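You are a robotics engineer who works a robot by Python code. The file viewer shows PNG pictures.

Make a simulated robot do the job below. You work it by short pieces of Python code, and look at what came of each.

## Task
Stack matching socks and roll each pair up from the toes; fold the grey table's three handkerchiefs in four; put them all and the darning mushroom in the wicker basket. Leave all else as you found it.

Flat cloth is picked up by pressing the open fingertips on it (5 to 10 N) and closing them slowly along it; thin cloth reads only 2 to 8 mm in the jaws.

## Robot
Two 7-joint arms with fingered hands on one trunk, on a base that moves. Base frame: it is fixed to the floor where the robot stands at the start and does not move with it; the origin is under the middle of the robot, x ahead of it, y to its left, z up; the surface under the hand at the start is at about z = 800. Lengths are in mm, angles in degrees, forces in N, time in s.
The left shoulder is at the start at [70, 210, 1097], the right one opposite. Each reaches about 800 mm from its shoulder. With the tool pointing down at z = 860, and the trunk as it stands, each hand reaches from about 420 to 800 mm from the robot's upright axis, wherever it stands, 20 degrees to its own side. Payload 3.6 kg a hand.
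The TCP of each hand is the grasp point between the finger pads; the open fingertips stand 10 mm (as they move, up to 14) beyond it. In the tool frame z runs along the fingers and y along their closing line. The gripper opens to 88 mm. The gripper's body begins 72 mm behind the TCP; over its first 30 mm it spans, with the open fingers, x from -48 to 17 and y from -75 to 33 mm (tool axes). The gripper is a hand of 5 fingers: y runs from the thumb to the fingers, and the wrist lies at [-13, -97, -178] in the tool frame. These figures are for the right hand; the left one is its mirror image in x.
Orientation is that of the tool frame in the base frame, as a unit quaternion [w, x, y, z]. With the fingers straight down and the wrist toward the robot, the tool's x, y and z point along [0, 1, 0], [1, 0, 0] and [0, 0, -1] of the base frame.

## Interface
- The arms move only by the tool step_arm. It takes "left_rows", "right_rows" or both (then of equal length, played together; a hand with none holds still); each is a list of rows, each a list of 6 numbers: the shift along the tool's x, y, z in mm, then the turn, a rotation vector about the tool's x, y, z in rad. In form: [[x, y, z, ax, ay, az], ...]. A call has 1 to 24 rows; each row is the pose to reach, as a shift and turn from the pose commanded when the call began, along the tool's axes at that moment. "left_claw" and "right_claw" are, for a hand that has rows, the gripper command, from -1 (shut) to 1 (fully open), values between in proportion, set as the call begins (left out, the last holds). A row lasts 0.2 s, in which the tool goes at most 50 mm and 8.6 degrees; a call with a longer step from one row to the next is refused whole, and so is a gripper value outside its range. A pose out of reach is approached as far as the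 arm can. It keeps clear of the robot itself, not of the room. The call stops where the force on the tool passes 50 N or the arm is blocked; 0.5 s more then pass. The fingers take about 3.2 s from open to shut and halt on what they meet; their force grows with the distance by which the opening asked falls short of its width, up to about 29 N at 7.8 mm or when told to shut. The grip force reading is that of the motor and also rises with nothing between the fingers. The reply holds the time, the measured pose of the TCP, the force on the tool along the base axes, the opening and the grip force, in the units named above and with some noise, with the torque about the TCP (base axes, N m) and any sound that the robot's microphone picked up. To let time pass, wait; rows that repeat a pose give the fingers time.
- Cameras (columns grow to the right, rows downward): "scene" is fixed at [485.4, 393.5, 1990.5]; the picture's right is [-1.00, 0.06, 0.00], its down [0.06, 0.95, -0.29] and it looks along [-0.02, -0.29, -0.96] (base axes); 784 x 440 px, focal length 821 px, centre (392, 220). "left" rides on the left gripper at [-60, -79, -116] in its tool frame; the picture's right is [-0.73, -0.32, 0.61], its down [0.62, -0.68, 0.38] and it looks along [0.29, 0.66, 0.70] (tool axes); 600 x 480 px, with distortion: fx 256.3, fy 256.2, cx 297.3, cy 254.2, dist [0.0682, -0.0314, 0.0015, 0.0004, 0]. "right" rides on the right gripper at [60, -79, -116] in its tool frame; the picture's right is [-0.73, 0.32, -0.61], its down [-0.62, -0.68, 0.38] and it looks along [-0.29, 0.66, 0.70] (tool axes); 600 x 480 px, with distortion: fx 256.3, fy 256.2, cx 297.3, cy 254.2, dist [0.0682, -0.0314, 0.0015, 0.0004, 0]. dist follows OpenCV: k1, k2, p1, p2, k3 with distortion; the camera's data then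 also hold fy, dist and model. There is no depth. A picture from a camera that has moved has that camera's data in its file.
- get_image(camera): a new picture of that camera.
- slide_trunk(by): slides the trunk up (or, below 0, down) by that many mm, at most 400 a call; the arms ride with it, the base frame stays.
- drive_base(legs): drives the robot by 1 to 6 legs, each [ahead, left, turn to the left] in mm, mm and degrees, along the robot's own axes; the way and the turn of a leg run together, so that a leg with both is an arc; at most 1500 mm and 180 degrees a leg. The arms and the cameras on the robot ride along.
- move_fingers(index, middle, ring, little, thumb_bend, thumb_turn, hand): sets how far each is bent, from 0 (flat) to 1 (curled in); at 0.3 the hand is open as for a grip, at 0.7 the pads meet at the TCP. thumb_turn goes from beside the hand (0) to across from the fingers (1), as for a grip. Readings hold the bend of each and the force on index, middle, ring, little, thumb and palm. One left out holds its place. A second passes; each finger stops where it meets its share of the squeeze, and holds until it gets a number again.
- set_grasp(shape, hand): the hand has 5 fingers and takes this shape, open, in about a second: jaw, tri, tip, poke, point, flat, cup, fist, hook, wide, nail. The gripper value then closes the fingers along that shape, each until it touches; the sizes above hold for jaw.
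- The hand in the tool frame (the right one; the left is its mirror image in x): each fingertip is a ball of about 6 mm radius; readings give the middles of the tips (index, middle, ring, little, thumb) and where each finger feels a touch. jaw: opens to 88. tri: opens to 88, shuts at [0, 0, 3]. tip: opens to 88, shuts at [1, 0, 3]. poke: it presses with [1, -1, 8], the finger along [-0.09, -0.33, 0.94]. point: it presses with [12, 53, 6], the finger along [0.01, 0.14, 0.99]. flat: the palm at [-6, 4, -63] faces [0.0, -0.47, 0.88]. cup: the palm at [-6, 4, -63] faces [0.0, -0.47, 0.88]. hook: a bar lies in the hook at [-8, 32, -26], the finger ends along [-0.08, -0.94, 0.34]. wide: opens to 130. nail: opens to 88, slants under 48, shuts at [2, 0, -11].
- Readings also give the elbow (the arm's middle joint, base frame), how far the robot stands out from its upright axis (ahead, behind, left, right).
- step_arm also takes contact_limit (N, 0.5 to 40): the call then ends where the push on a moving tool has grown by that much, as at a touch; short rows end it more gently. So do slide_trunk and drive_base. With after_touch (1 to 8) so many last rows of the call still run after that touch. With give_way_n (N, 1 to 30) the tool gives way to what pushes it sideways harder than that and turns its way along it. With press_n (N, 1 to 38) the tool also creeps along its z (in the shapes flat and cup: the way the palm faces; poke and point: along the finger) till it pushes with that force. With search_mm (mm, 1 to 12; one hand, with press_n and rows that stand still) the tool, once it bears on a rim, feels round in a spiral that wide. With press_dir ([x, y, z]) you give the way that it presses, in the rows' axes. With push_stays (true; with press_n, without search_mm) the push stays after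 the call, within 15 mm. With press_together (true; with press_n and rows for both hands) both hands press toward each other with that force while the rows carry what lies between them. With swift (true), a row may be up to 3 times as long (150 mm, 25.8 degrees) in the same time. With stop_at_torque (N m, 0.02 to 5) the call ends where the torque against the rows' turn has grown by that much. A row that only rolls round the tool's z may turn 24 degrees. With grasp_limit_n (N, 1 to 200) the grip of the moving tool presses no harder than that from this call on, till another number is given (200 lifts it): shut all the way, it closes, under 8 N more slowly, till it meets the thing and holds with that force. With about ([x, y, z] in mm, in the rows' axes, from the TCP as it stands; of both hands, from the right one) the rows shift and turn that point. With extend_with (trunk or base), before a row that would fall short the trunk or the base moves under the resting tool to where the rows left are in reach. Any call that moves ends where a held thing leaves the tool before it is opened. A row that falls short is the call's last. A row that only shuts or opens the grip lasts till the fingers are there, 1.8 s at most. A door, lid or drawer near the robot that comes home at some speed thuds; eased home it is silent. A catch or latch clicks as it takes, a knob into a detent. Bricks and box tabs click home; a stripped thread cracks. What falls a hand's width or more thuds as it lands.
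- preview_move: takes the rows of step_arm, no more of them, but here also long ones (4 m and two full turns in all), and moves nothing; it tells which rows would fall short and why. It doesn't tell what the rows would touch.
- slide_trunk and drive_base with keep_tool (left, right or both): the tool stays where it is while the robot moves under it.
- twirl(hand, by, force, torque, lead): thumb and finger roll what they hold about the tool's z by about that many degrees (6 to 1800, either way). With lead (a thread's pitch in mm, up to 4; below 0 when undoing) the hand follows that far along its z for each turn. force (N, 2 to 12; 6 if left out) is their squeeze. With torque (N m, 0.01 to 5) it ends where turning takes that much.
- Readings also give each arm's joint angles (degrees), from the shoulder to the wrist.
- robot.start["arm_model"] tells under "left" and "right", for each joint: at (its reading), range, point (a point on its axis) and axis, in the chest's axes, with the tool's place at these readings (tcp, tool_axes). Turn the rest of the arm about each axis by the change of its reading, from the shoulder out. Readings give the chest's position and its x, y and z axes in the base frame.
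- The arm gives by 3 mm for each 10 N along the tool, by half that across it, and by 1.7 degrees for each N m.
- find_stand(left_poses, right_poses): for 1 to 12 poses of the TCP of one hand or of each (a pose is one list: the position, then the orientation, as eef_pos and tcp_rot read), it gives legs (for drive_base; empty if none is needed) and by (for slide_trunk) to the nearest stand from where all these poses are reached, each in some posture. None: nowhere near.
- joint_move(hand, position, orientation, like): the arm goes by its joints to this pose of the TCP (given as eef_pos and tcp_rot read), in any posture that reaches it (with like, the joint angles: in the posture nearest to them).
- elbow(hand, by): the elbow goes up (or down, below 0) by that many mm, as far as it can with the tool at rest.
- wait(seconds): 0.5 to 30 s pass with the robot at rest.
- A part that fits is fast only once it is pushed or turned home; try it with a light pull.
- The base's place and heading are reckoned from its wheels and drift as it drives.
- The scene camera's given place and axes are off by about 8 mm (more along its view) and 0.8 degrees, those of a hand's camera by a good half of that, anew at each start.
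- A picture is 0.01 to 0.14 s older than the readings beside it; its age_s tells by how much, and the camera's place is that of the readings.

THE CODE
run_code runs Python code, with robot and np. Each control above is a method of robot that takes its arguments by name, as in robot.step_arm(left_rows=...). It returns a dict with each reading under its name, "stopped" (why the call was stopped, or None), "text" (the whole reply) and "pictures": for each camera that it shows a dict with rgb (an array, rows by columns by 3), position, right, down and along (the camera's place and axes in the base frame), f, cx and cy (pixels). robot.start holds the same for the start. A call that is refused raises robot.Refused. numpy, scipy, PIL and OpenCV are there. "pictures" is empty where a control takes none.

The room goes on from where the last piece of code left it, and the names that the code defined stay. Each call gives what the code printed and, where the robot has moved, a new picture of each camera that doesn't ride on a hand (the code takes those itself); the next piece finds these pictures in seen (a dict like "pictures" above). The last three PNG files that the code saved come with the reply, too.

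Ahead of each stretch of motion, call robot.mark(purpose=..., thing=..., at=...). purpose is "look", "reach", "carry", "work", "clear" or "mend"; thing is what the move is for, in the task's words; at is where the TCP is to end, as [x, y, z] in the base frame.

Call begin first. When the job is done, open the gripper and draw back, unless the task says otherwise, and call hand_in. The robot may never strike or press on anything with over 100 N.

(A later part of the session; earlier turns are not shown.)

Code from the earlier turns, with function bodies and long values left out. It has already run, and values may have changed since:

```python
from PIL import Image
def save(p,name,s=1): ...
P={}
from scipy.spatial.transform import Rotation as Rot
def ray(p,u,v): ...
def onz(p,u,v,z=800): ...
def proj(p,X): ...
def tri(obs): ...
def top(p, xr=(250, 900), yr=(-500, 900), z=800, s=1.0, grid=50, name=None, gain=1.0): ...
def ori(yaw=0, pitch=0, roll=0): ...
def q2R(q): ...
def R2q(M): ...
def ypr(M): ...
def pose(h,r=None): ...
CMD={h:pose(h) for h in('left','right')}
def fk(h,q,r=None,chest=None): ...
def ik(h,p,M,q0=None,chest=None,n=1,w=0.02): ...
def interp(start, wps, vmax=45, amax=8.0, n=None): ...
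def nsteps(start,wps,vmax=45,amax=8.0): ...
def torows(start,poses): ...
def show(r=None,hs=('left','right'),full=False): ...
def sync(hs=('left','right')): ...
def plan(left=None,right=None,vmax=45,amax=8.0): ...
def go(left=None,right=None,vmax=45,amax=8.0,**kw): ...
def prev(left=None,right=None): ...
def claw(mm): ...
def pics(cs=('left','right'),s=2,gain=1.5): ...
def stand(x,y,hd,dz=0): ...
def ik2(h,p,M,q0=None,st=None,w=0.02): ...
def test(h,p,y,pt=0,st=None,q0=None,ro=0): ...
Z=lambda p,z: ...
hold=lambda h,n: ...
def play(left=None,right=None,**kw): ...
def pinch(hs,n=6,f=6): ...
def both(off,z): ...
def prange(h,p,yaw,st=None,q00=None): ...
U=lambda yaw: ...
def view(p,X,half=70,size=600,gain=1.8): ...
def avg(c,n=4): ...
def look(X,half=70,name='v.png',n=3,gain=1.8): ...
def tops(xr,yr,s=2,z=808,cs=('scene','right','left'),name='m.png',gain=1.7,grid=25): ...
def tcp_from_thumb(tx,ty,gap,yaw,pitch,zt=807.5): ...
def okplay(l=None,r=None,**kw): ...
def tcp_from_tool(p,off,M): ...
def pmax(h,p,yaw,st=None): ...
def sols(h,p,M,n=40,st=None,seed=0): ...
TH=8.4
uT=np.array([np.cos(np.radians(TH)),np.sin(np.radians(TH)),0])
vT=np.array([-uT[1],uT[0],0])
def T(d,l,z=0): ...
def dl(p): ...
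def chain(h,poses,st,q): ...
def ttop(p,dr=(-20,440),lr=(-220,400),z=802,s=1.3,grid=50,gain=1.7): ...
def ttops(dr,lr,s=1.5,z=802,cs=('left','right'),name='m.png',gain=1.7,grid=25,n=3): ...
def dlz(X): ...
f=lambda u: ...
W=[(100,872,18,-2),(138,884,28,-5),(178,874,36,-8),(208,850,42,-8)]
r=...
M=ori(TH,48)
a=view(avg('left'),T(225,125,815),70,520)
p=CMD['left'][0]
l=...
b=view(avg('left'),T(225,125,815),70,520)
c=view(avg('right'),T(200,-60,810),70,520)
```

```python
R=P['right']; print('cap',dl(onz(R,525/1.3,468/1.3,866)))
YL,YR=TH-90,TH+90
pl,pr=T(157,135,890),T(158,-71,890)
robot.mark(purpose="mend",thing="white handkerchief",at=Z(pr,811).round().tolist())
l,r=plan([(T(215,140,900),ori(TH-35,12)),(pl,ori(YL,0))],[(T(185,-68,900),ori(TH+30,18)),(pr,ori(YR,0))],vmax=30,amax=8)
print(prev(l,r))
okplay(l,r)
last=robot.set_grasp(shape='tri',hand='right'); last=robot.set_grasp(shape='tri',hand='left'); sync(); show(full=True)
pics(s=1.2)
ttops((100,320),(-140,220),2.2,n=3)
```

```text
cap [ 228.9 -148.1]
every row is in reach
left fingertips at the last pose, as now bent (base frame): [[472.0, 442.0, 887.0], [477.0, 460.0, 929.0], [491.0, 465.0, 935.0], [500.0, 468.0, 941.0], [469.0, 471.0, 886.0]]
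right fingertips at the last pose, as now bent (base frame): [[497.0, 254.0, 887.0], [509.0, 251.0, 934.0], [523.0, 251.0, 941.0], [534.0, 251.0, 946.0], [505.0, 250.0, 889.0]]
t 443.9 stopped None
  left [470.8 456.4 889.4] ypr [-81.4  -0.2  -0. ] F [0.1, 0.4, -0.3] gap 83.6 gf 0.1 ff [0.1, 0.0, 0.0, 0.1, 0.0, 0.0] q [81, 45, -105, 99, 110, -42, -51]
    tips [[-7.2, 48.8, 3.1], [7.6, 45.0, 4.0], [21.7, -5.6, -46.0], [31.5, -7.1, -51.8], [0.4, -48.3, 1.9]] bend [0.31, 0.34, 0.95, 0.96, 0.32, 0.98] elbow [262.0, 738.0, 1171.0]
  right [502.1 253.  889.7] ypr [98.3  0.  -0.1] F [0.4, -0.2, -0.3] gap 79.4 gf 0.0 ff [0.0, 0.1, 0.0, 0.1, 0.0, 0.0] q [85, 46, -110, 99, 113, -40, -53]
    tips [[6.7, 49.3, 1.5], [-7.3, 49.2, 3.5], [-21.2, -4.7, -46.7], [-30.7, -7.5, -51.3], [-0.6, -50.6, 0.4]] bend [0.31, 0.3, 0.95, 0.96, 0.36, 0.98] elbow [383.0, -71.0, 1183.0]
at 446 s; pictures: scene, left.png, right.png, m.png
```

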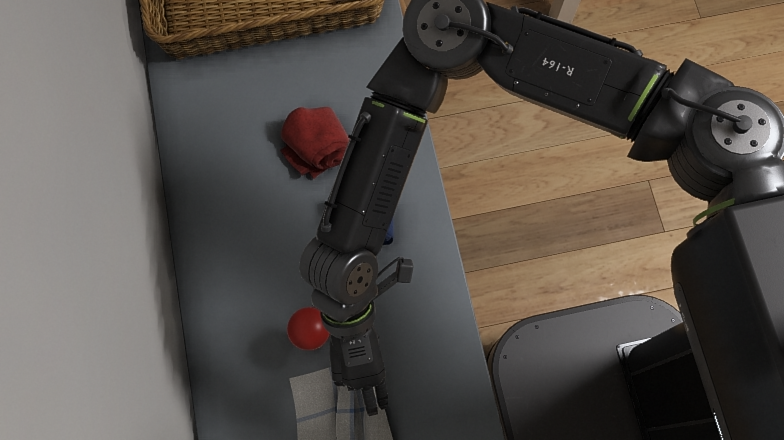

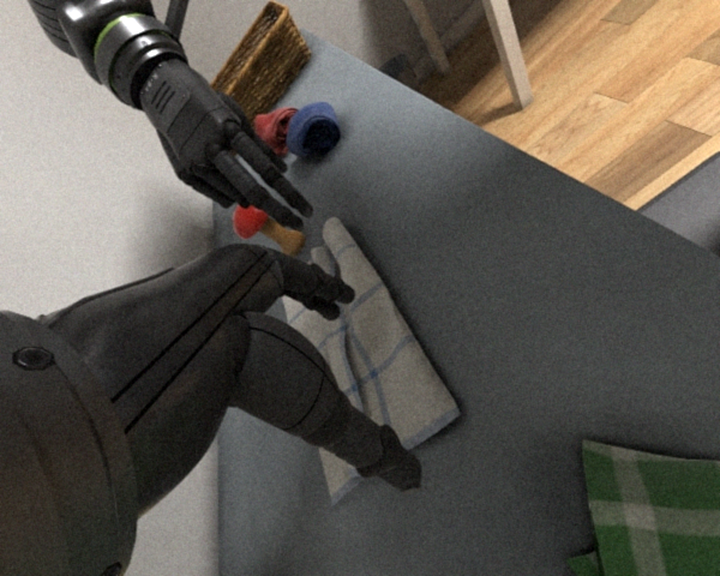

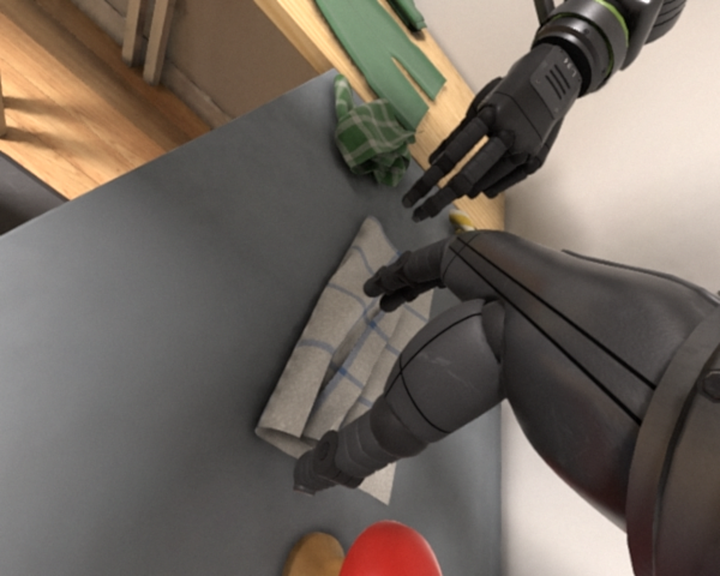

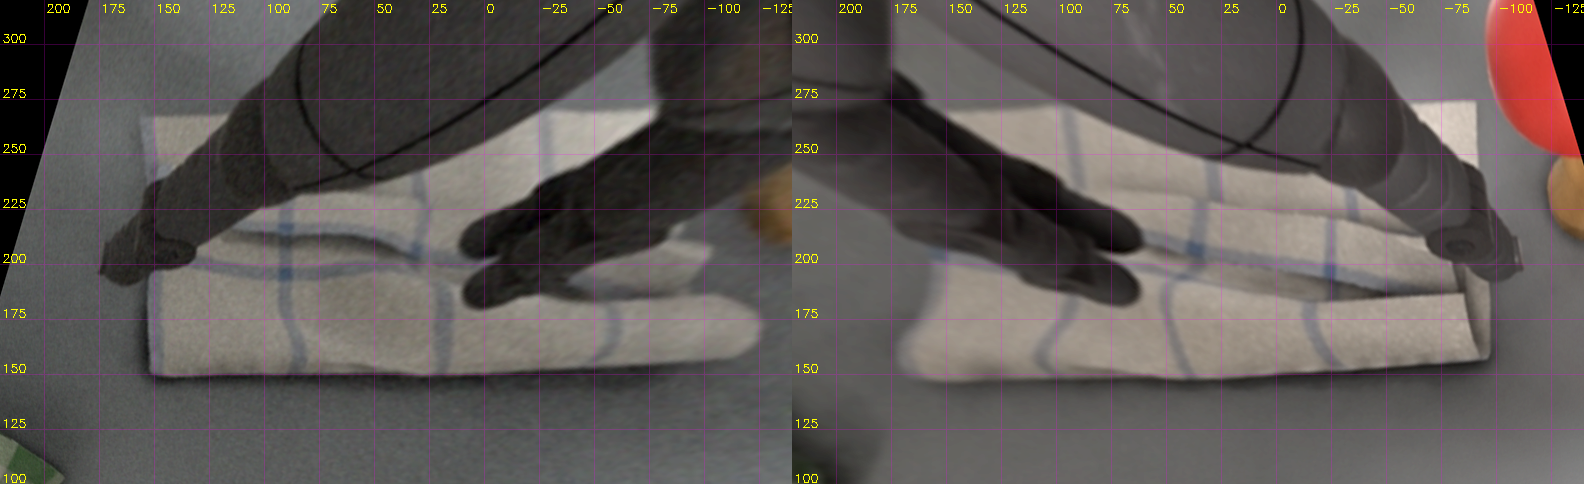

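```python
def grab(hs,press=7,lim=6):
    g=lambda n:[hold(h,n) if h in hs else None for h in('left','right')]
    play(*g(3),press_n=press); a=[(h,round(pose(h)[0][2],1),last[h+'_force'][2],last[h+'_finger forces']) for h in hs]
    play(*g(4),lc=-1 if 'left' in hs else None,rc=-1 if 'right' in hs else None,press_n=press,grasp_limit_n=lim)
    print(a)
def hv(half=70,name='a.png',off=(0,0,0),size=600):
    Image.fromarray(np.hstack([view(avg(h,3),CMD[h][0]+np.array(off),half,size) for h in('left','right')])).save(name)
gl,gr=T(158,129,811.5),T(161,-70,811.5)
robot.mark(purpose="mend",thing="white handkerchief",at=gr.round().tolist())
l,r=plan([(Z(gl,830),ori(YL)),(gl,ori(YL))],[(Z(gr,830),ori(YR)),(gr,ori(YR))],vmax=12)
okplay(l,r,lc=claw(26),rc=claw(26)); hv(50,'b.png')
grab(('left','right')); show(full=True)
l,r=plan([(T(162,129,850),ori(YL))],[(T(164,-70,850),ori(YR))],vmax=12)
okplay(l,r); show(full=True); hv(70,off=(0,0,-20))
```

```text
[('left', np.float64(809.8), 9.1, [0.0, 0.0, 0.0, 0.0, 0.0, 0.0]), ('right', np.float64(810.7), 8.4, [0.1, 0.0, 0.0, 0.0, 0.0, 0.0])]
t 451.6 stopped None
  left [472.2 449.3 809.7] ypr [-81.3  -0.3  -0. ] F [-0.8, -2.6, 6.3] gap 6.8 gf 6.2 ff [0.0, 0.1, 0.0, 0.1, 0.1, 0.0] q [71, 40, -105, 89, 110, -36, -59]
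    tips [[-6.8, 6.6, 2.8], [7.4, 3.9, 2.1], [21.4, -4.2, -54.4], [31.1, -5.4, -58.4], [-0.6, -6.4, 0.0]] bend [0.69, 0.71, 1.0, 1.0, 0.65, 1.0] elbow [272.0, 715.0, 1127.0]
  right [504.1 255.2 809.8] ypr [98.7 -0.3 -0. ] F [0.2, 2.2, 5.3] gap 9.9 gf 6.5 ff [0.1, 0.1, 0.0, 0.0, 0.1, 0.1] q [73, 40, -108, 88, 115, -36, -63]
    tips [[7.0, 7.4, 2.3], [-7.3, 9.0, 2.9], [-20.8, -5.1, -54.0], [-30.5, -5.5, -58.9], [2.0, -4.4, -0.3]] bend [0.69, 0.69, 1.0, 1.0, 0.65, 1.0] elbow [386.0, -49.0, 1135.0]
STOP stopped in row 3 (left hand): the held thing left the tool; the commanded pose is now the measured one
t 453.1 stopped stopped in row 3 (left hand): the held thing left the tool; the commanded pose is now the measured one
  left [474.9 451.1 837.2] ypr [-81.9   0.1   0.1] F [0.2, 0.1, -0.6] gap 0.0 gf 3.3 ff [0.0, 0.0, 0.0, 0.0, 0.1, 0.1] q [74, 41, -105, 92, 109, -39, -55]
    tips [[-6.5, 1.6, 2.4], [7.3, 1.9, 3.5], [20.7, -6.2, -47.0], [30.1, -6.5, -52.5], [-0.6, -5.4, 1.7]] bend [0.7, 0.71, 0.96, 0.97, 0.7, 1.0] elbow [271.0, 722.0, 1142.0]
  right [507.  254.2 836.1] ypr [98.1 -0.   0.1] F [0.5, -0.7, -0.4] gap 0.0 gf 4.7 ff [0.1, 0.0, 0.0, 0.1, 0.1, 0.0] q [77, 42, -108, 92, 113, -38, -59]
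    tips [[7.7, 3.7, 4.4], [-6.8, 4.5, 3.0], [-21.0, -5.5, -47.0], [-30.8, -7.6, -51.6], [-0.3, -4.8, 3.0]] bend [0.7, 0.71, 0.95, 0.96, 0.7, 1.0] elbow [386.0, -57.0, 1150.0]
at 453 s; pictures: scene, b.png, a.png
```

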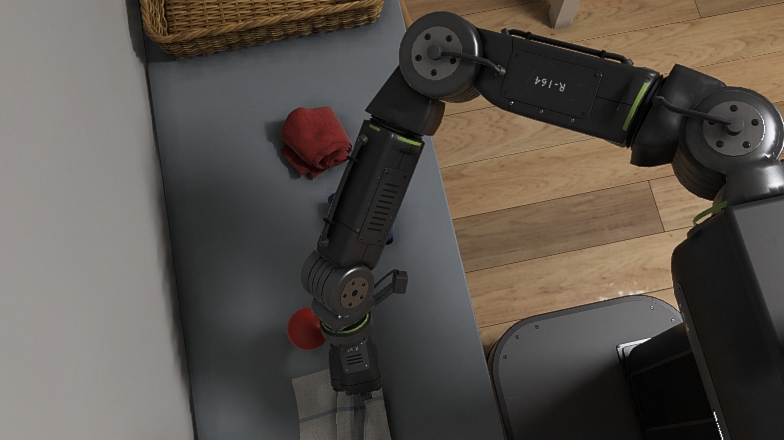

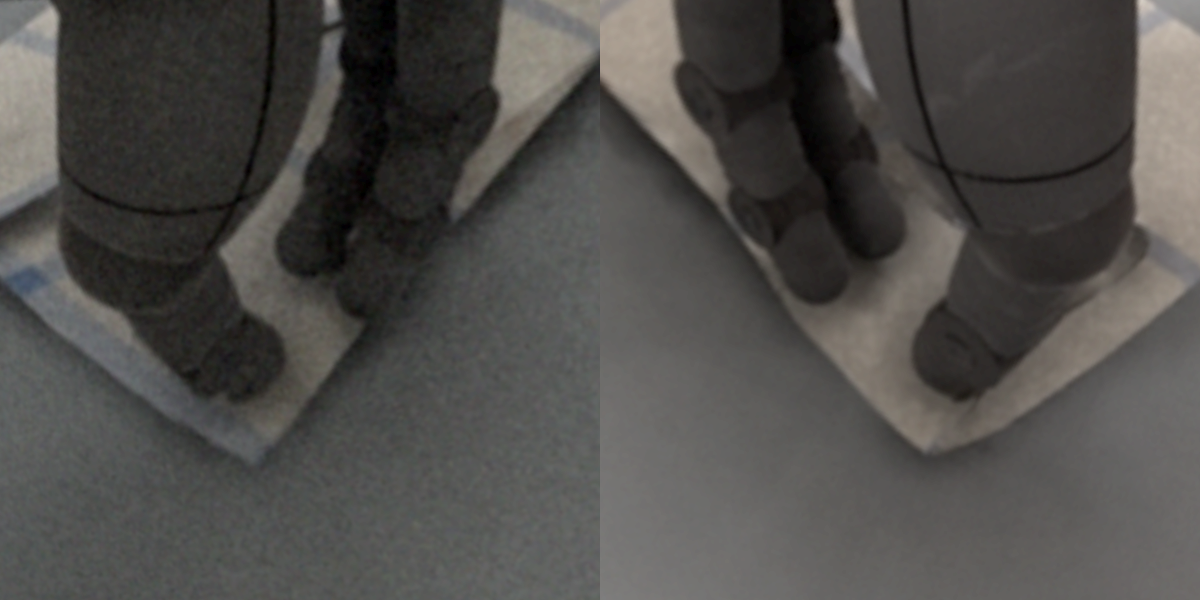

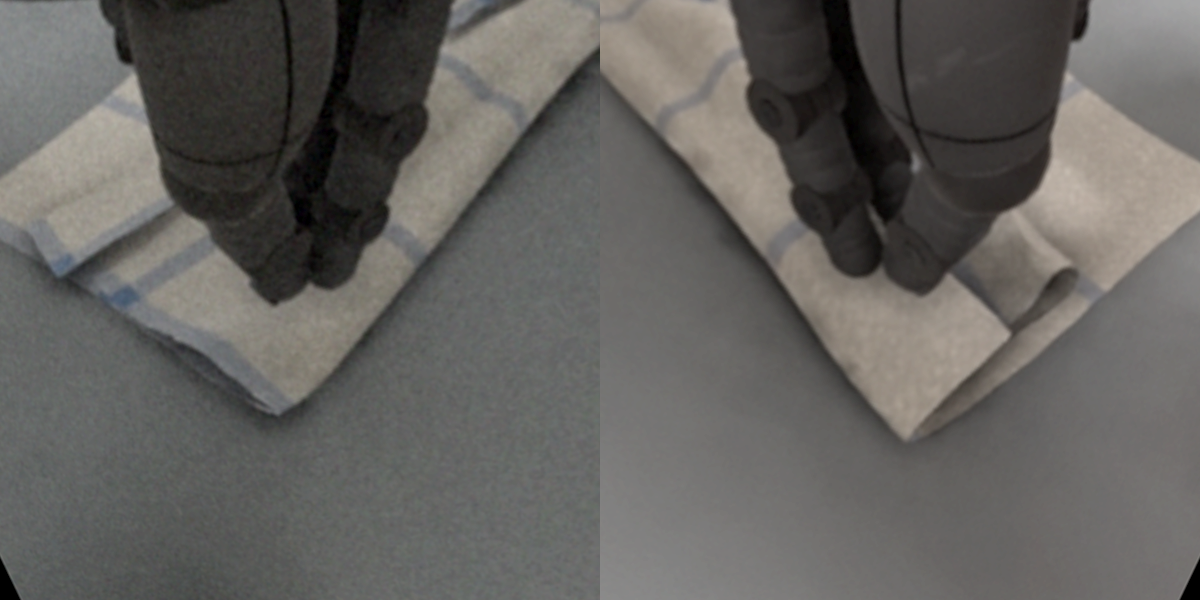

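```python
robot.mark(purpose="mend",thing="white handkerchief",at=T(257,130,811).round().tolist())
l,r=plan([(T(200,130,862),ori(YL)),(T(255,130,850),ori(YL))],[(T(180,-55,870),ori(YR)),(T(225,-35,885),ori(YR))],vmax=25)
okplay(l,r,lc=claw(30),rc=claw(30)); show()
ttops((130,320),(-140,220),2.2,n=3)
```

```text
t 454.8 stopped None
  left [567.3 465.9 850.4] ypr [-81.4   0.   -0.2] F [0.1, 0.0, -0.1] gap 30.0 gf 0.1 ff [0.0, 0.0, 0.1, 0.0, 0.0, 0.0] q [73, 29, -96, 64, 120, -52, -71]
  right [561.8 298.  885.3] ypr [98.1 -0.1  0.1] F [-0.1, -0.6, -0.5] gap 30.8 gf 0.1 ff [0.0, 0.0, 0.0, 0.1, 0.0, 0.0] q [80, 33, -103, 79, 119, -46, -60]
at 455 s; pictures: scene, m.png
```

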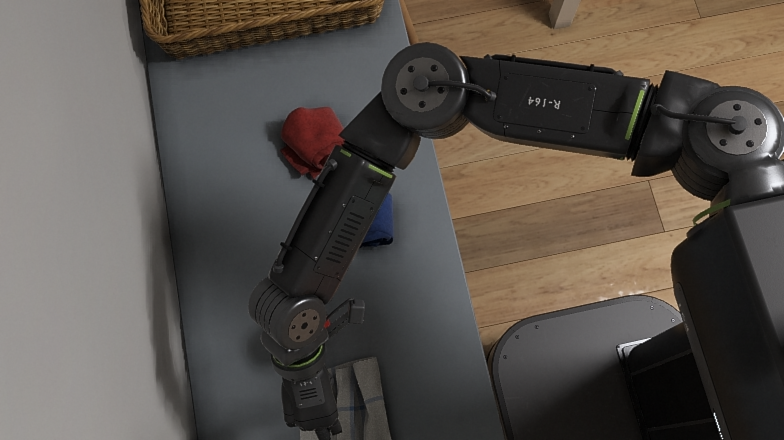

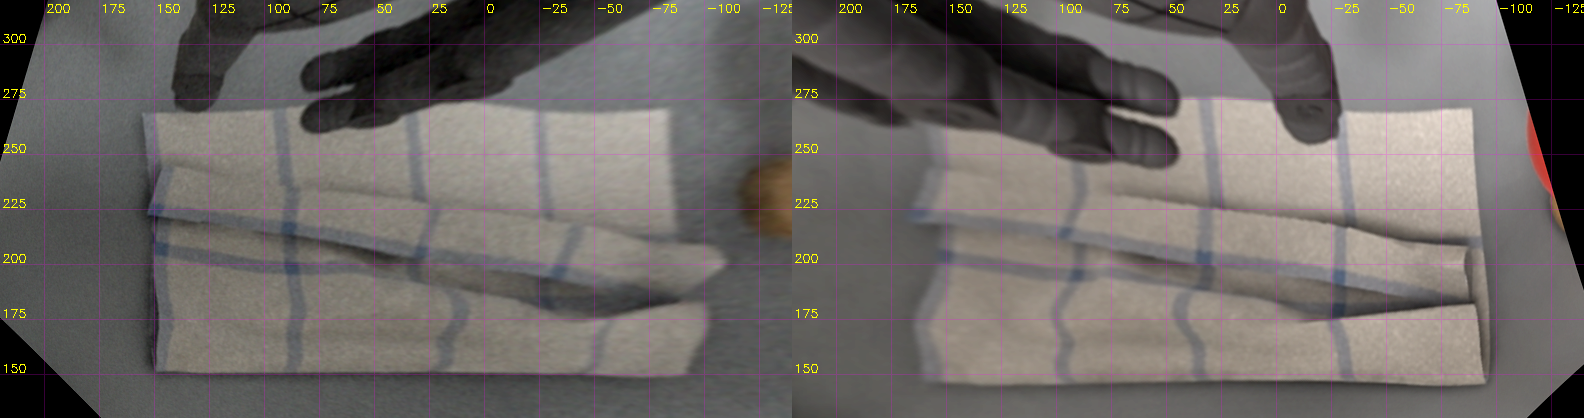

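```python
gl=T(257,128,811.5)
robot.mark(purpose="mend",thing="white handkerchief",at=gl.round().tolist())
l=interp(CMD['left'],[(Z(gl,825),ori(YL)),(gl,ori(YL))],vmax=14)
okplay(l,None)
grab(('left',),press=5.5,lim=13); show(hs=('left',),full=True)
l=interp(CMD['left'],[(T(257,133,826),ori(YL)),(T(259,168,836),ori(YL))],vmax=12)
okplay(l,None); show(hs=('left',),full=True)
hv(70,off=(0,0,-20)); ttops((130,320),(-140,220),2.2,n=0)
```

```text
[('left', np.float64(809.6), 6.5, [0.0, 0.0, 0.0, 0.0, 0.1, 0.0])]
t 460.3 stopped None
  left [572.  463.6 810.5] ypr [-81.9  -0.1   0.4] F [0.5, 0.3, 4.7] gap 0.0 gf 13.2 ff [0.1, 0.0, 0.0, 0.0, 0.2, 0.0] q [68, 25, -94, 56, 119, -52, -77]
    tips [[-2.0, 1.4, 2.9], [7.7, -1.1, 2.9], [20.0, -5.7, -53.4], [29.6, -5.9, -58.3], [0.8, -8.4, 3.0]] bend [0.7, 0.72, 1.0, 1.0, 0.7, 1.0] elbow [312.0, 649.0, 1104.0]
t 462.0 stopped None
  left [566.1 504.8 835.9] ypr [-81.3  -0.1  -0.1] F [-0.4, -0.6, -0.6] gap 0.0 gf 13.0 ff [0.1, 0.0, 0.1, 0.0, 0.0, 0.1] q [69, 31, -92, 60, 119, -56, -77]
    tips [[-2.0, 1.4, 2.9], [7.7, -1.1, 2.9], [21.0, -3.0, -55.6], [32.0, -5.1, -59.8], [0.8, -8.4, 3.0]] bend [0.7, 0.72, 1.0, 1.0, 0.7, 1.0] elbow [298.0, 680.0, 1118.0]
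at 462 s; pictures: scene, a.png, m.png
```

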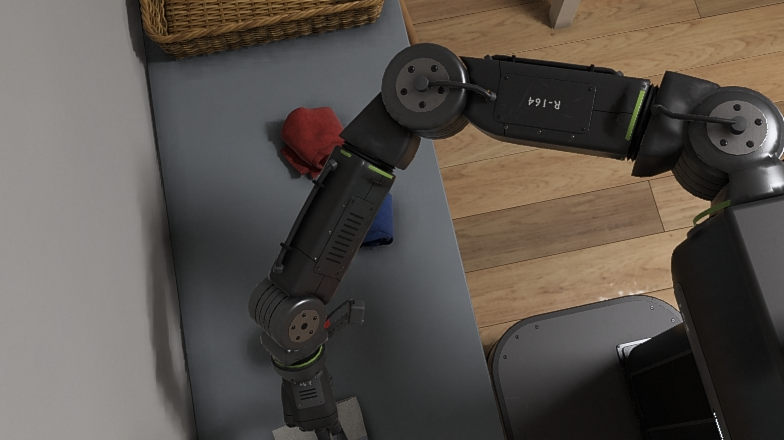

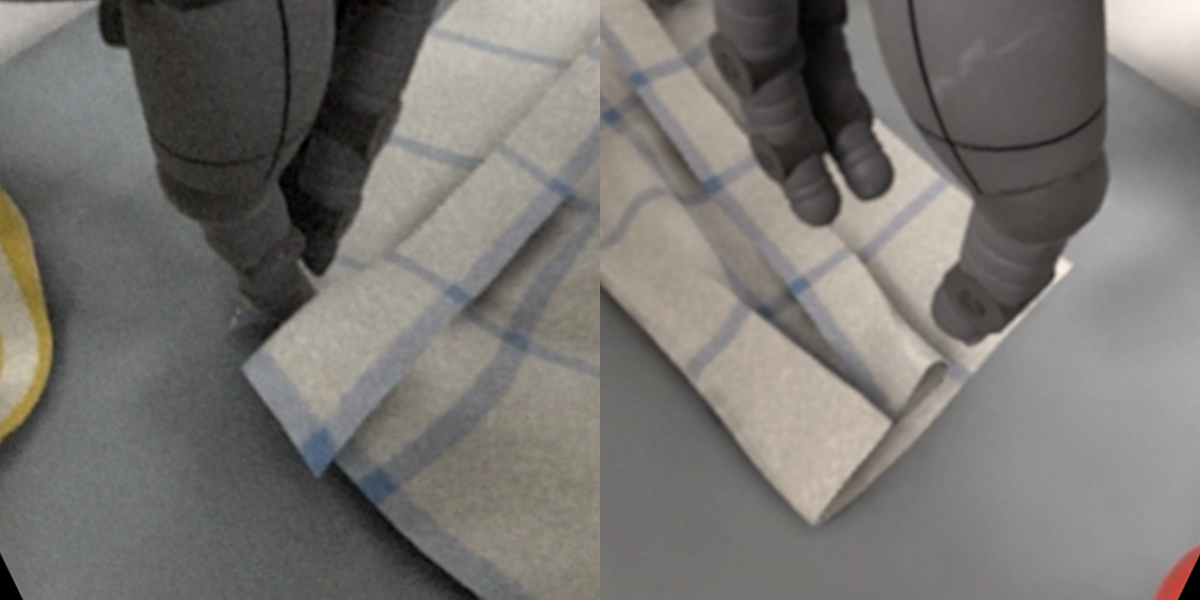

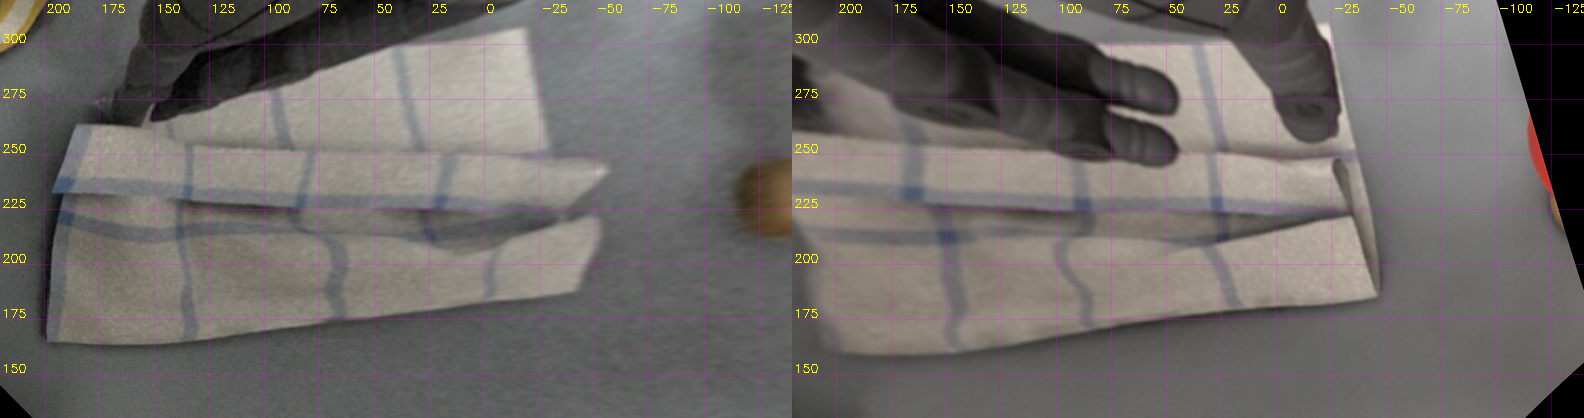

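```python
def grab2(mv,press=5.5,lim=13,n=6):
    # mv: {hand: shift during closing}
    g=lambda k:[hold(h,k) if h in mv else None for h in('left','right')]
    play(*g(3),press_n=press); print([(h,round(float(pose(h)[0][2]),1),last[h+'_force'][2]) for h in mv])
    rows=[]
    for h in('left','right'):
        if h in mv:
            p,M=CMD[h]; e=(p+np.array(mv[h],float),M)
            rows.append(interp(CMD[h],[e],n=[n])+[e]*3)
        else: rows.append(None)
    play(*rows,lc=-1 if 'left' in mv else None,rc=-1 if 'right' in mv else None,press_n=press,grasp_limit_n=lim)
gr=T(290,2,811.5); Mr=ori(YR+7)
robot.mark(purpose="mend",thing="white handkerchief",at=gr.round().tolist())
r=interp(CMD['right'],[(Z(gr,835),Mr),(gr,Mr)],vmax=16)
okplay(None,r)
grab2({'right':vT*13-uT*1.5}); show(hs=('right',),full=True)
l,r=plan([(T(258,164,850),ori(YL))],[(T(275,8,850),ori(YR))],vmax=12)
okplay(l,r); show(full=True)
hv(70,off=(0,0,-20))
```

```text
Traceback (most recent call last):
  File "code126", line 15, in <module>
    okplay(None,r)
    ~~~~~~^^^^^^^^
  File "code35", line 9, in okplay
    if 'every row is in reach' not in t: raise RuntimeError(t)
                                         ^^^^^^^^^^^^^^^^^^^^^
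RuntimeError: right hand would fall short: row 8 (row 8: the arm is stretched; short by 3.0 mm and 0.0 degrees; the last pose is in reach with the trunk moved by -50.0 mm; with extend_with the robot looks for a place from which the rows are in reach)
right fingertips at the last pose, as now bent (base frame): [[610.0, 363.0, 809.0], [623.0, 367.0, 809.0], [644.0, 345.0, 858.0], [654.0, 347.0, 864.0], [628.0, 325.0, 810.0]]
at 462 s; pictures: scene
```

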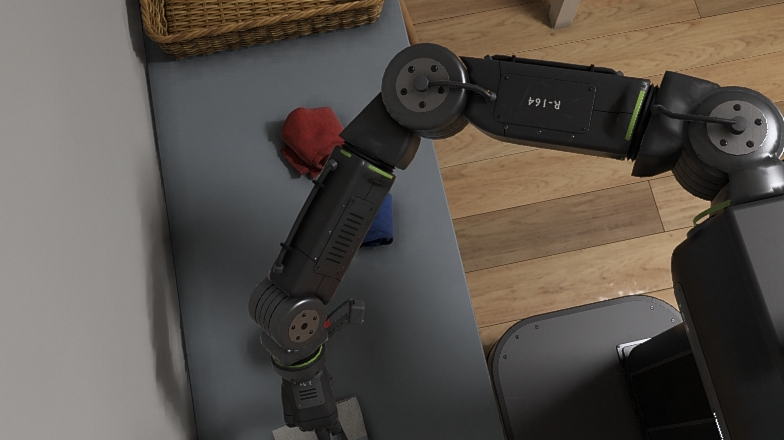

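```python
gr=T(290,2,811.5); Mr=ori(YR-8)
r=interp(CMD['right'],[(Z(gr,835),Mr),(gr,Mr)],vmax=16)
print(prev(None,r+[(gr+vT*13-[0,0,3],Mr)])[:100])
okplay(None,r)
grab2({'right':vT*13}); show(hs=('right',),full=True)
l,r=plan([(T(258,164,850),ori(YL))],[(T(275,8,850),ori(YR))],vmax=12)
okplay(l,r); show(full=True)
hv(70,off=(0,0,-20))
```

```text
every row is in reach
right fingertips at the last pose, as now bent (base frame): [[613.0, 379.0, 8
[('right', 810.3, 10.3)]
t 468.3 stopped None
  right [621.2 358.8 810. ] ypr [90.7  0.1 -0.1] F [0.8, -0.2, 2.4] gap 0.0 gf 13.2 ff [0.1, 2.0, 0.0, 0.1, 0.0, 0.0] q [69, 11, -96, 41, 120, -48, -70]
    tips [[7.8, -1.3, 2.5], [-11.3, 0.9, 2.2], [-20.9, -6.3, -50.4], [-29.7, -6.5, -57.2], [-0.6, 2.0, 1.1]] bend [0.71, 0.71, 0.99, 1.0, 0.7, 1.0] elbow [410.0, 106.0, 1102.0]
t 470.0 stopped None
  left [567.  500.1 849.9] ypr [-81.9  -0.1  -0.1] F [0.1, 0.2, -1.4] gap 0.0 gf 13.6 ff [0.0, 0.1, 0.0, 0.1, 0.1, 0.0] q [71, 32, -92, 62, 118, -57, -75]
    tips [[-2.0, 1.4, 2.9], [7.7, -1.1, 2.9], [21.0, -3.0, -55.6], [32.0, -5.1, -59.8], [0.8, -8.4, 3.0]] bend [0.7, 0.72, 1.0, 1.0, 0.7, 1.0] elbow [299.0, 682.0, 1125.0]
  right [605.1 347.4 850. ] ypr [98.4 -0.2 -0.4] F [0.1, -0.2, -0.6] gap 0.0 gf 13.1 ff [0.0, 0.0, 0.0, 0.0, 0.0, 0.1] q [72, 18, -95, 54, 118, -53, -69]
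    tips [[6.6, -0.7, 2.3], [-10.9, 0.2, 2.3], [-21.2, -3.2, -54.8], [-30.8, -5.2, -58.9], [0.6, 4.6, 0.4]] bend [0.71, 0.72, 1.0, 1.0, 0.7, 1.0] elbow [417.0, 71.0, 1123.0]
at 470 s; pictures: scene, a.png
```

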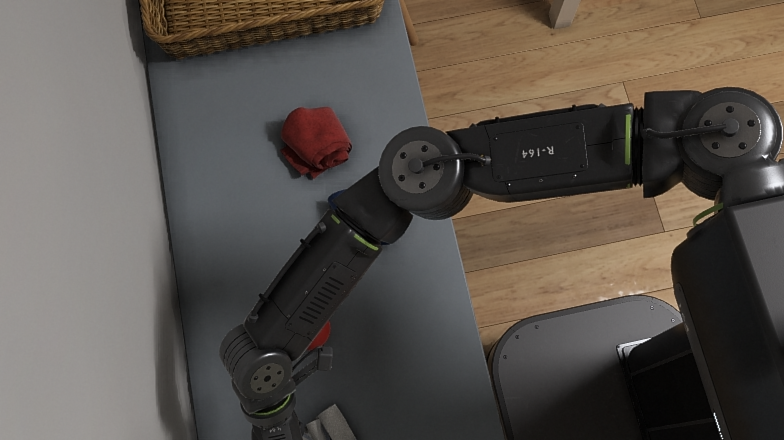

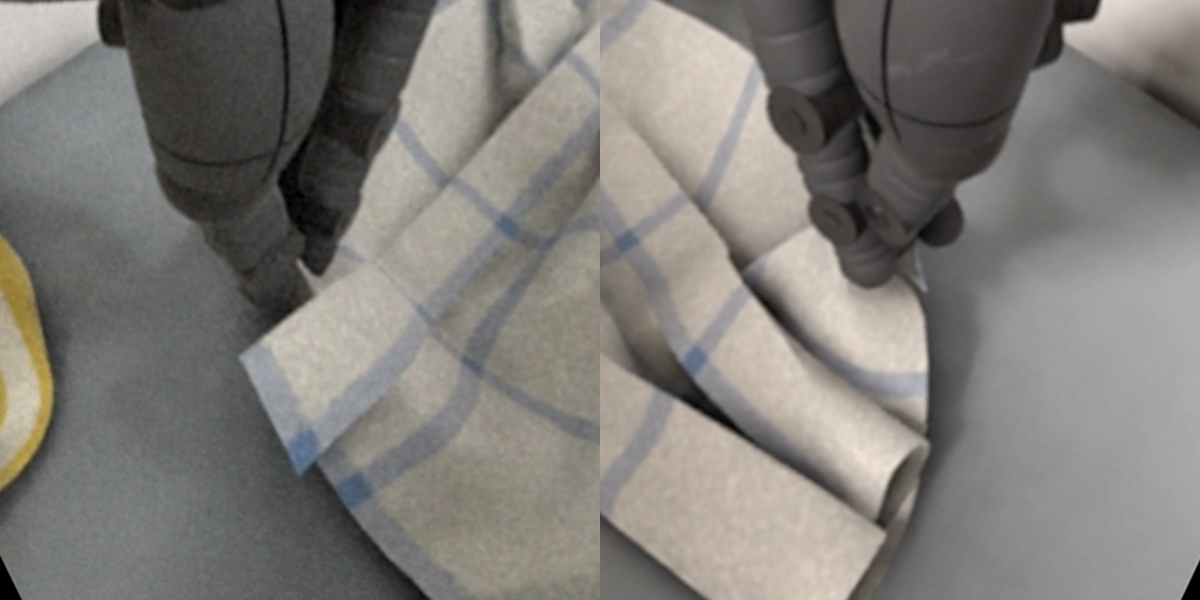

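```python
def OM(h,yw=90,pt=0,tilt=0):
    s=1 if h=='right' else -1
    return Rot.from_rotvec(vT*np.radians(tilt)).as_matrix()@ori(TH+s*yw,pt)
def both(d,z,lc,half,yw=90,pt=0,tilt=0):
    return (T(d,lc+half,z),OM('left',yw,pt,tilt)),(T(d,lc-half,z),OM('right',yw,pt,tilt))
def pv(W,vmax=45,amax=8):
    l,r=plan([w[0] for w in W],[w[1] for w in W],vmax,amax)
    st=int(np.ceil(len(l)/24)); t=prev(l[::-1][::st][::-1],r[::-1][::st][::-1])
    return [x[:170] for x in t.split('\n') if 'fingertips' not in x]
for yw,pt,tl in((90,0,0),(90,-20,0),(90,-35,0),(100,-30,0),(90,-30,10),(75,-30,0)):
    W=[both(200,930,70,80,90,pt/2,0),both(110,1030,58,80,yw,pt,tl),both(25,1055,55,80,yw,pt,tl),both(70,1035,55,80,yw,pt,tl),both(275,820,55,80,85,0,-10)]
    print(yw,pt,tl,pv(W))
```

```text
90 0 0 ['every row is in reach']
90 -20 0 ['every row is in reach']
90 -35 0 ['every row is in reach']
100 -30 0 ['every row is in reach']
90 -30 10 ['every row is in reach']
75 -30 0 ['every row is in reach']
at 470 s; pictures: scene
```

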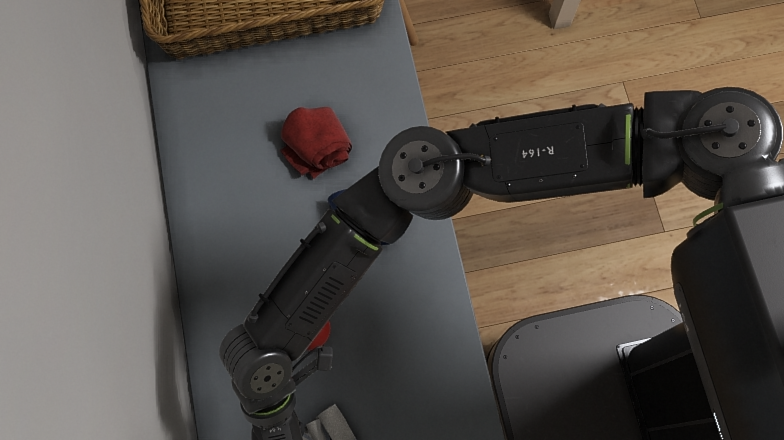

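```python
def run(W,vmax=35,amax=8,**kw):
    l,r=plan([w[0] for w in W],[w[1] for w in W],vmax,amax); return okplay(l,r,**kw)
robot.mark(purpose="work",thing="white handkerchief",at=T(30,-25,1058).round().tolist())
run([both(240,920,78,80,90,-5),both(190,1020,65,80,90,-12),both(130,1060,58,80,90,-15),both(30,1060,55,80,90,-15)],vmax=32)
show(); pics(s=1.3)
```

```text
t 474.0 stopped None
  left [ 344.3  436.1 1059.9] ypr [-81.4 -14.7  -0.1] F [0.3, 1.2, -0.4] gap 0.0 gf 13.0 ff [0.1, 0.0, 0.0, 0.0, 0.1, 0.1] q [88, 70, -90, 136, 117, -44, -37]
  right [ 368.9  280.  1062.2] ypr [ 98.2 -14.7   0.5] F [0.3, -0.5, -0.8] gap 0.0 gf 13.2 ff [0.1, 0.1, 0.0, 0.0, 0.0, 0.0] q [94, 62, -95, 135, 112, -39, -28]
at 475 s; pictures: scene, left.png, right.png
```

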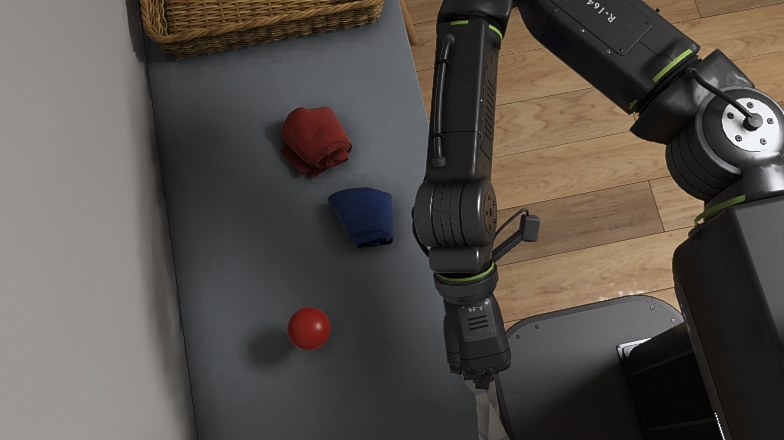

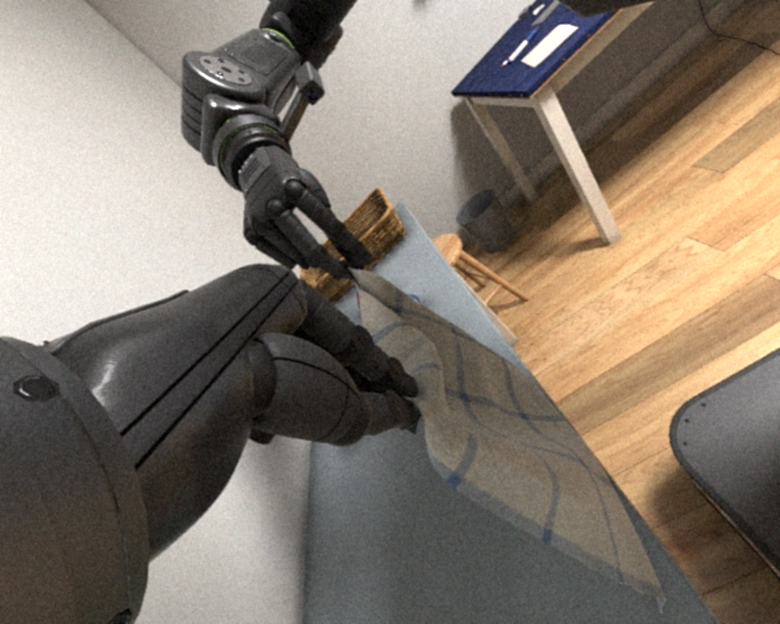

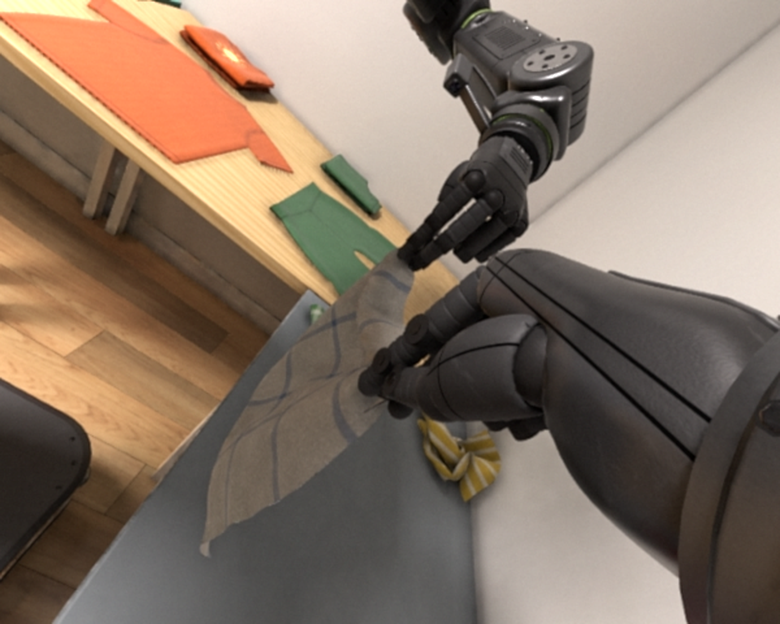

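```python
robot.mark(purpose="work",thing="white handkerchief",at=T(280,-27,817).round().tolist())
run([both(50,1040,55,80,90,-14),both(110,990,55,80,88,-10),both(200,897,55,81,85,-5,-5),both(262,836,55,82,82,0,-10),both(280,818,55,82,82,0,-10)],vmax=22)
show(); pics(s=1.2); ttops((-20,330),(-140,240),2.0,n=0)
```

```text
t 480.1 stopped None
  left [592.8 476.3 818.4] ypr [-73.7  -1.4   9.9] F [-0.6, 1.0, -0.1] gap 0.0 gf 13.0 ff [0.0, 0.0, 0.0, 0.1, 0.1, 0.0] q [67, 31, -93, 66, 110, -38, -68]
  right [617.1 315.5 817.8] ypr [90.6 -1.8 -9.8] F [-0.3, -0.4, 0.2] gap 0.0 gf 12.7 ff [0.0, 0.0, 0.0, 0.0, 0.0, 0.0] q [69, 26, -96, 65, 109, -36, -63]
at 480 s; pictures: scene, left.png, right.png, m.png
```

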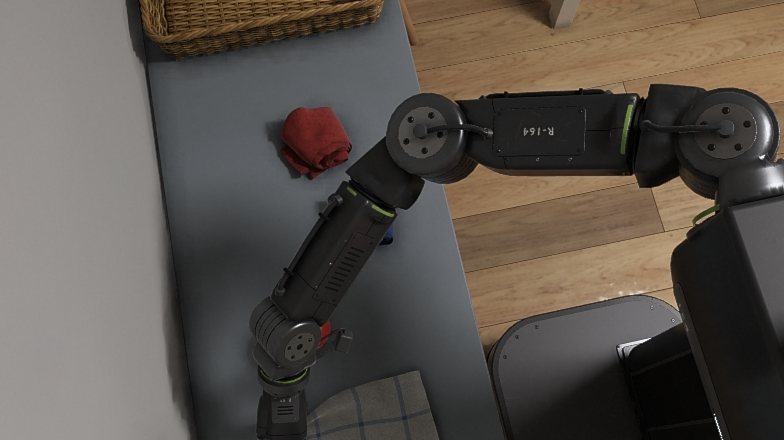

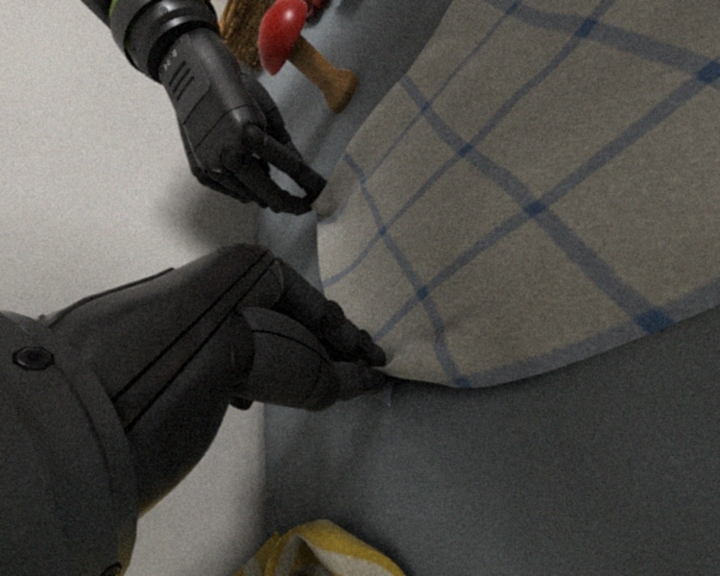

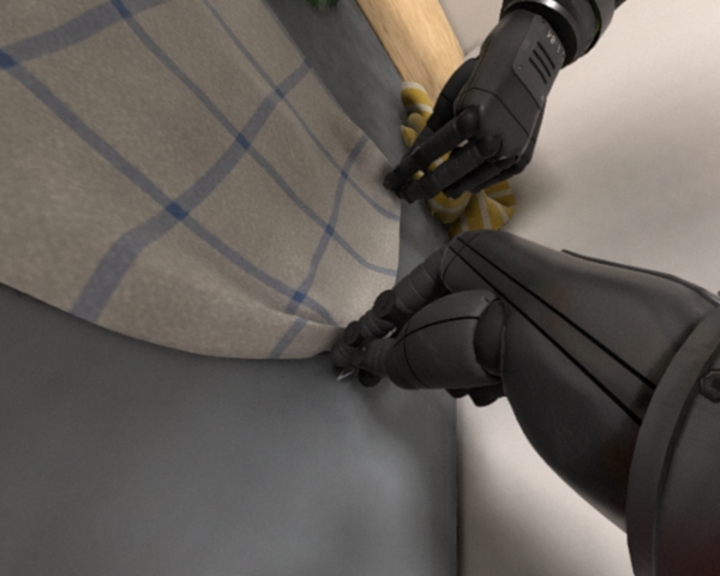

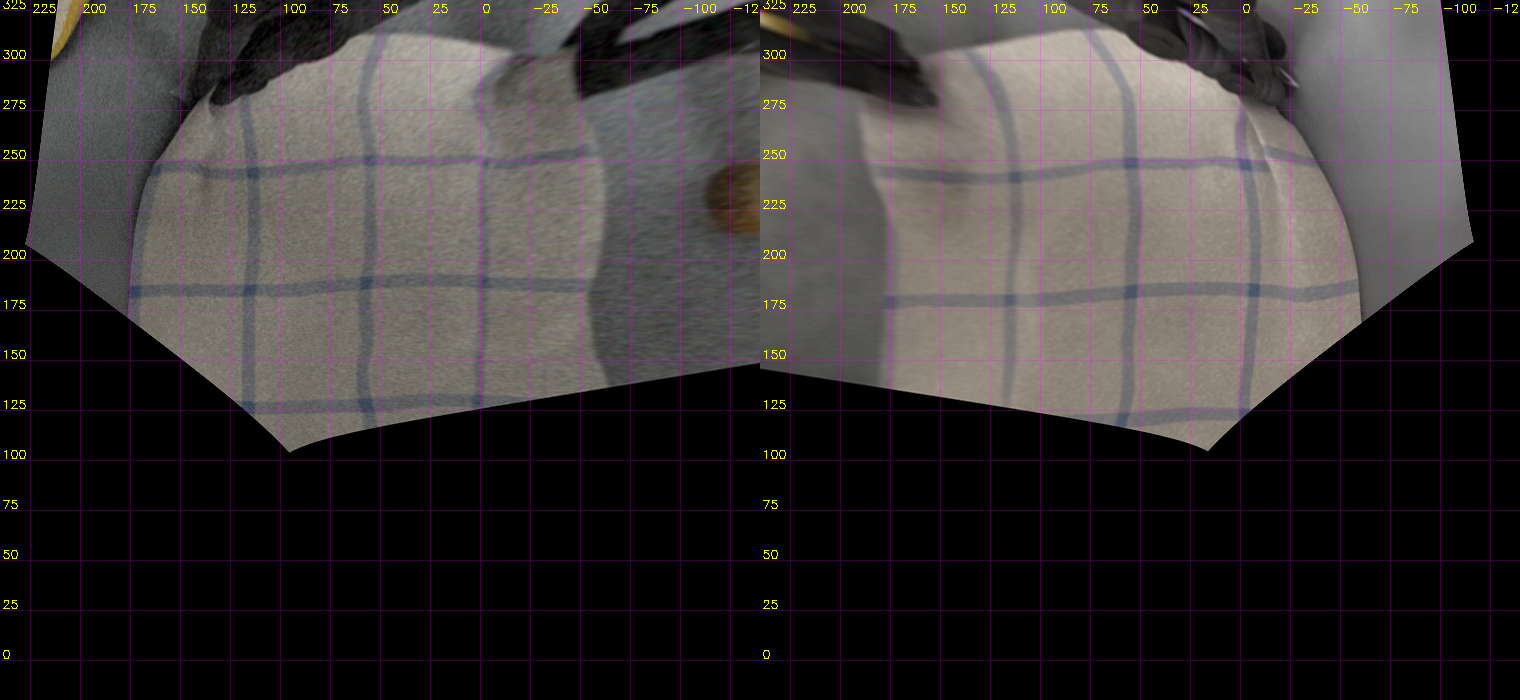

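```python
print(dlz(np.array(P['right']['position'])))
W=[both(288,819,56,100,80,0,-5)]
p,M=W[0][1]; print('cam',dlz(p+M@np.array([60,-79,-116])))
robot.mark(purpose="work",thing="white handkerchief",at=p.round().tolist())
run(W,vmax=8)
robot.mark(purpose="clear",thing="white handkerchief",at=T(250,-48,885).round().tolist())
l,r=plan(*zip(both(288,821,56,102,80,0,-5),both(288,828,56,106,80,0,-5),both(280,860,56,108,78,0,-3)),vmax=5)
l=interp(CMD['left'],[both(288,822,56,102,80,0,-5)[0],both(288,830,56,106,80,0,-5)[0],both(270,885,56,106,70,0,0)[0]],n=[3,3,4])
r=interp(CMD['right'],[both(288,822,56,102,80,0,-5)[1],both(288,830,56,106,80,0,-5)[1],both(270,885,56,106,70,0,0)[1]],n=[3,3,4])
okplay(l,r,lc=claw(24),rc=claw(24)); show()
ttops((-20,340),(-140,240),2.0)
```

```text
[192.1 -96.5 920.2]
cam [ 205.4 -111.4  928.2]
t 484.3 stopped None
  left [579.  500.5 884.1] ypr [-61.2   0.4  -0.2] F [-0.6, 0.0, -0.7] gap 23.6 gf 0.0 ff [0.0, 0.1, 0.1, 0.0, 0.1, 0.1] q [77, 38, -97, 75, 109, -44, -45]
  right [610.1 289.8 885. ] ypr [78.1  0.2 -0.1] F [0.2, -0.3, -0.1] gap 23.9 gf 0.1 ff [0.1, 0.0, 0.0, 0.0, 0.0, 0.0] q [79, 33, -101, 76, 108, -40, -39]
at 484 s; pictures: scene, m.png
```

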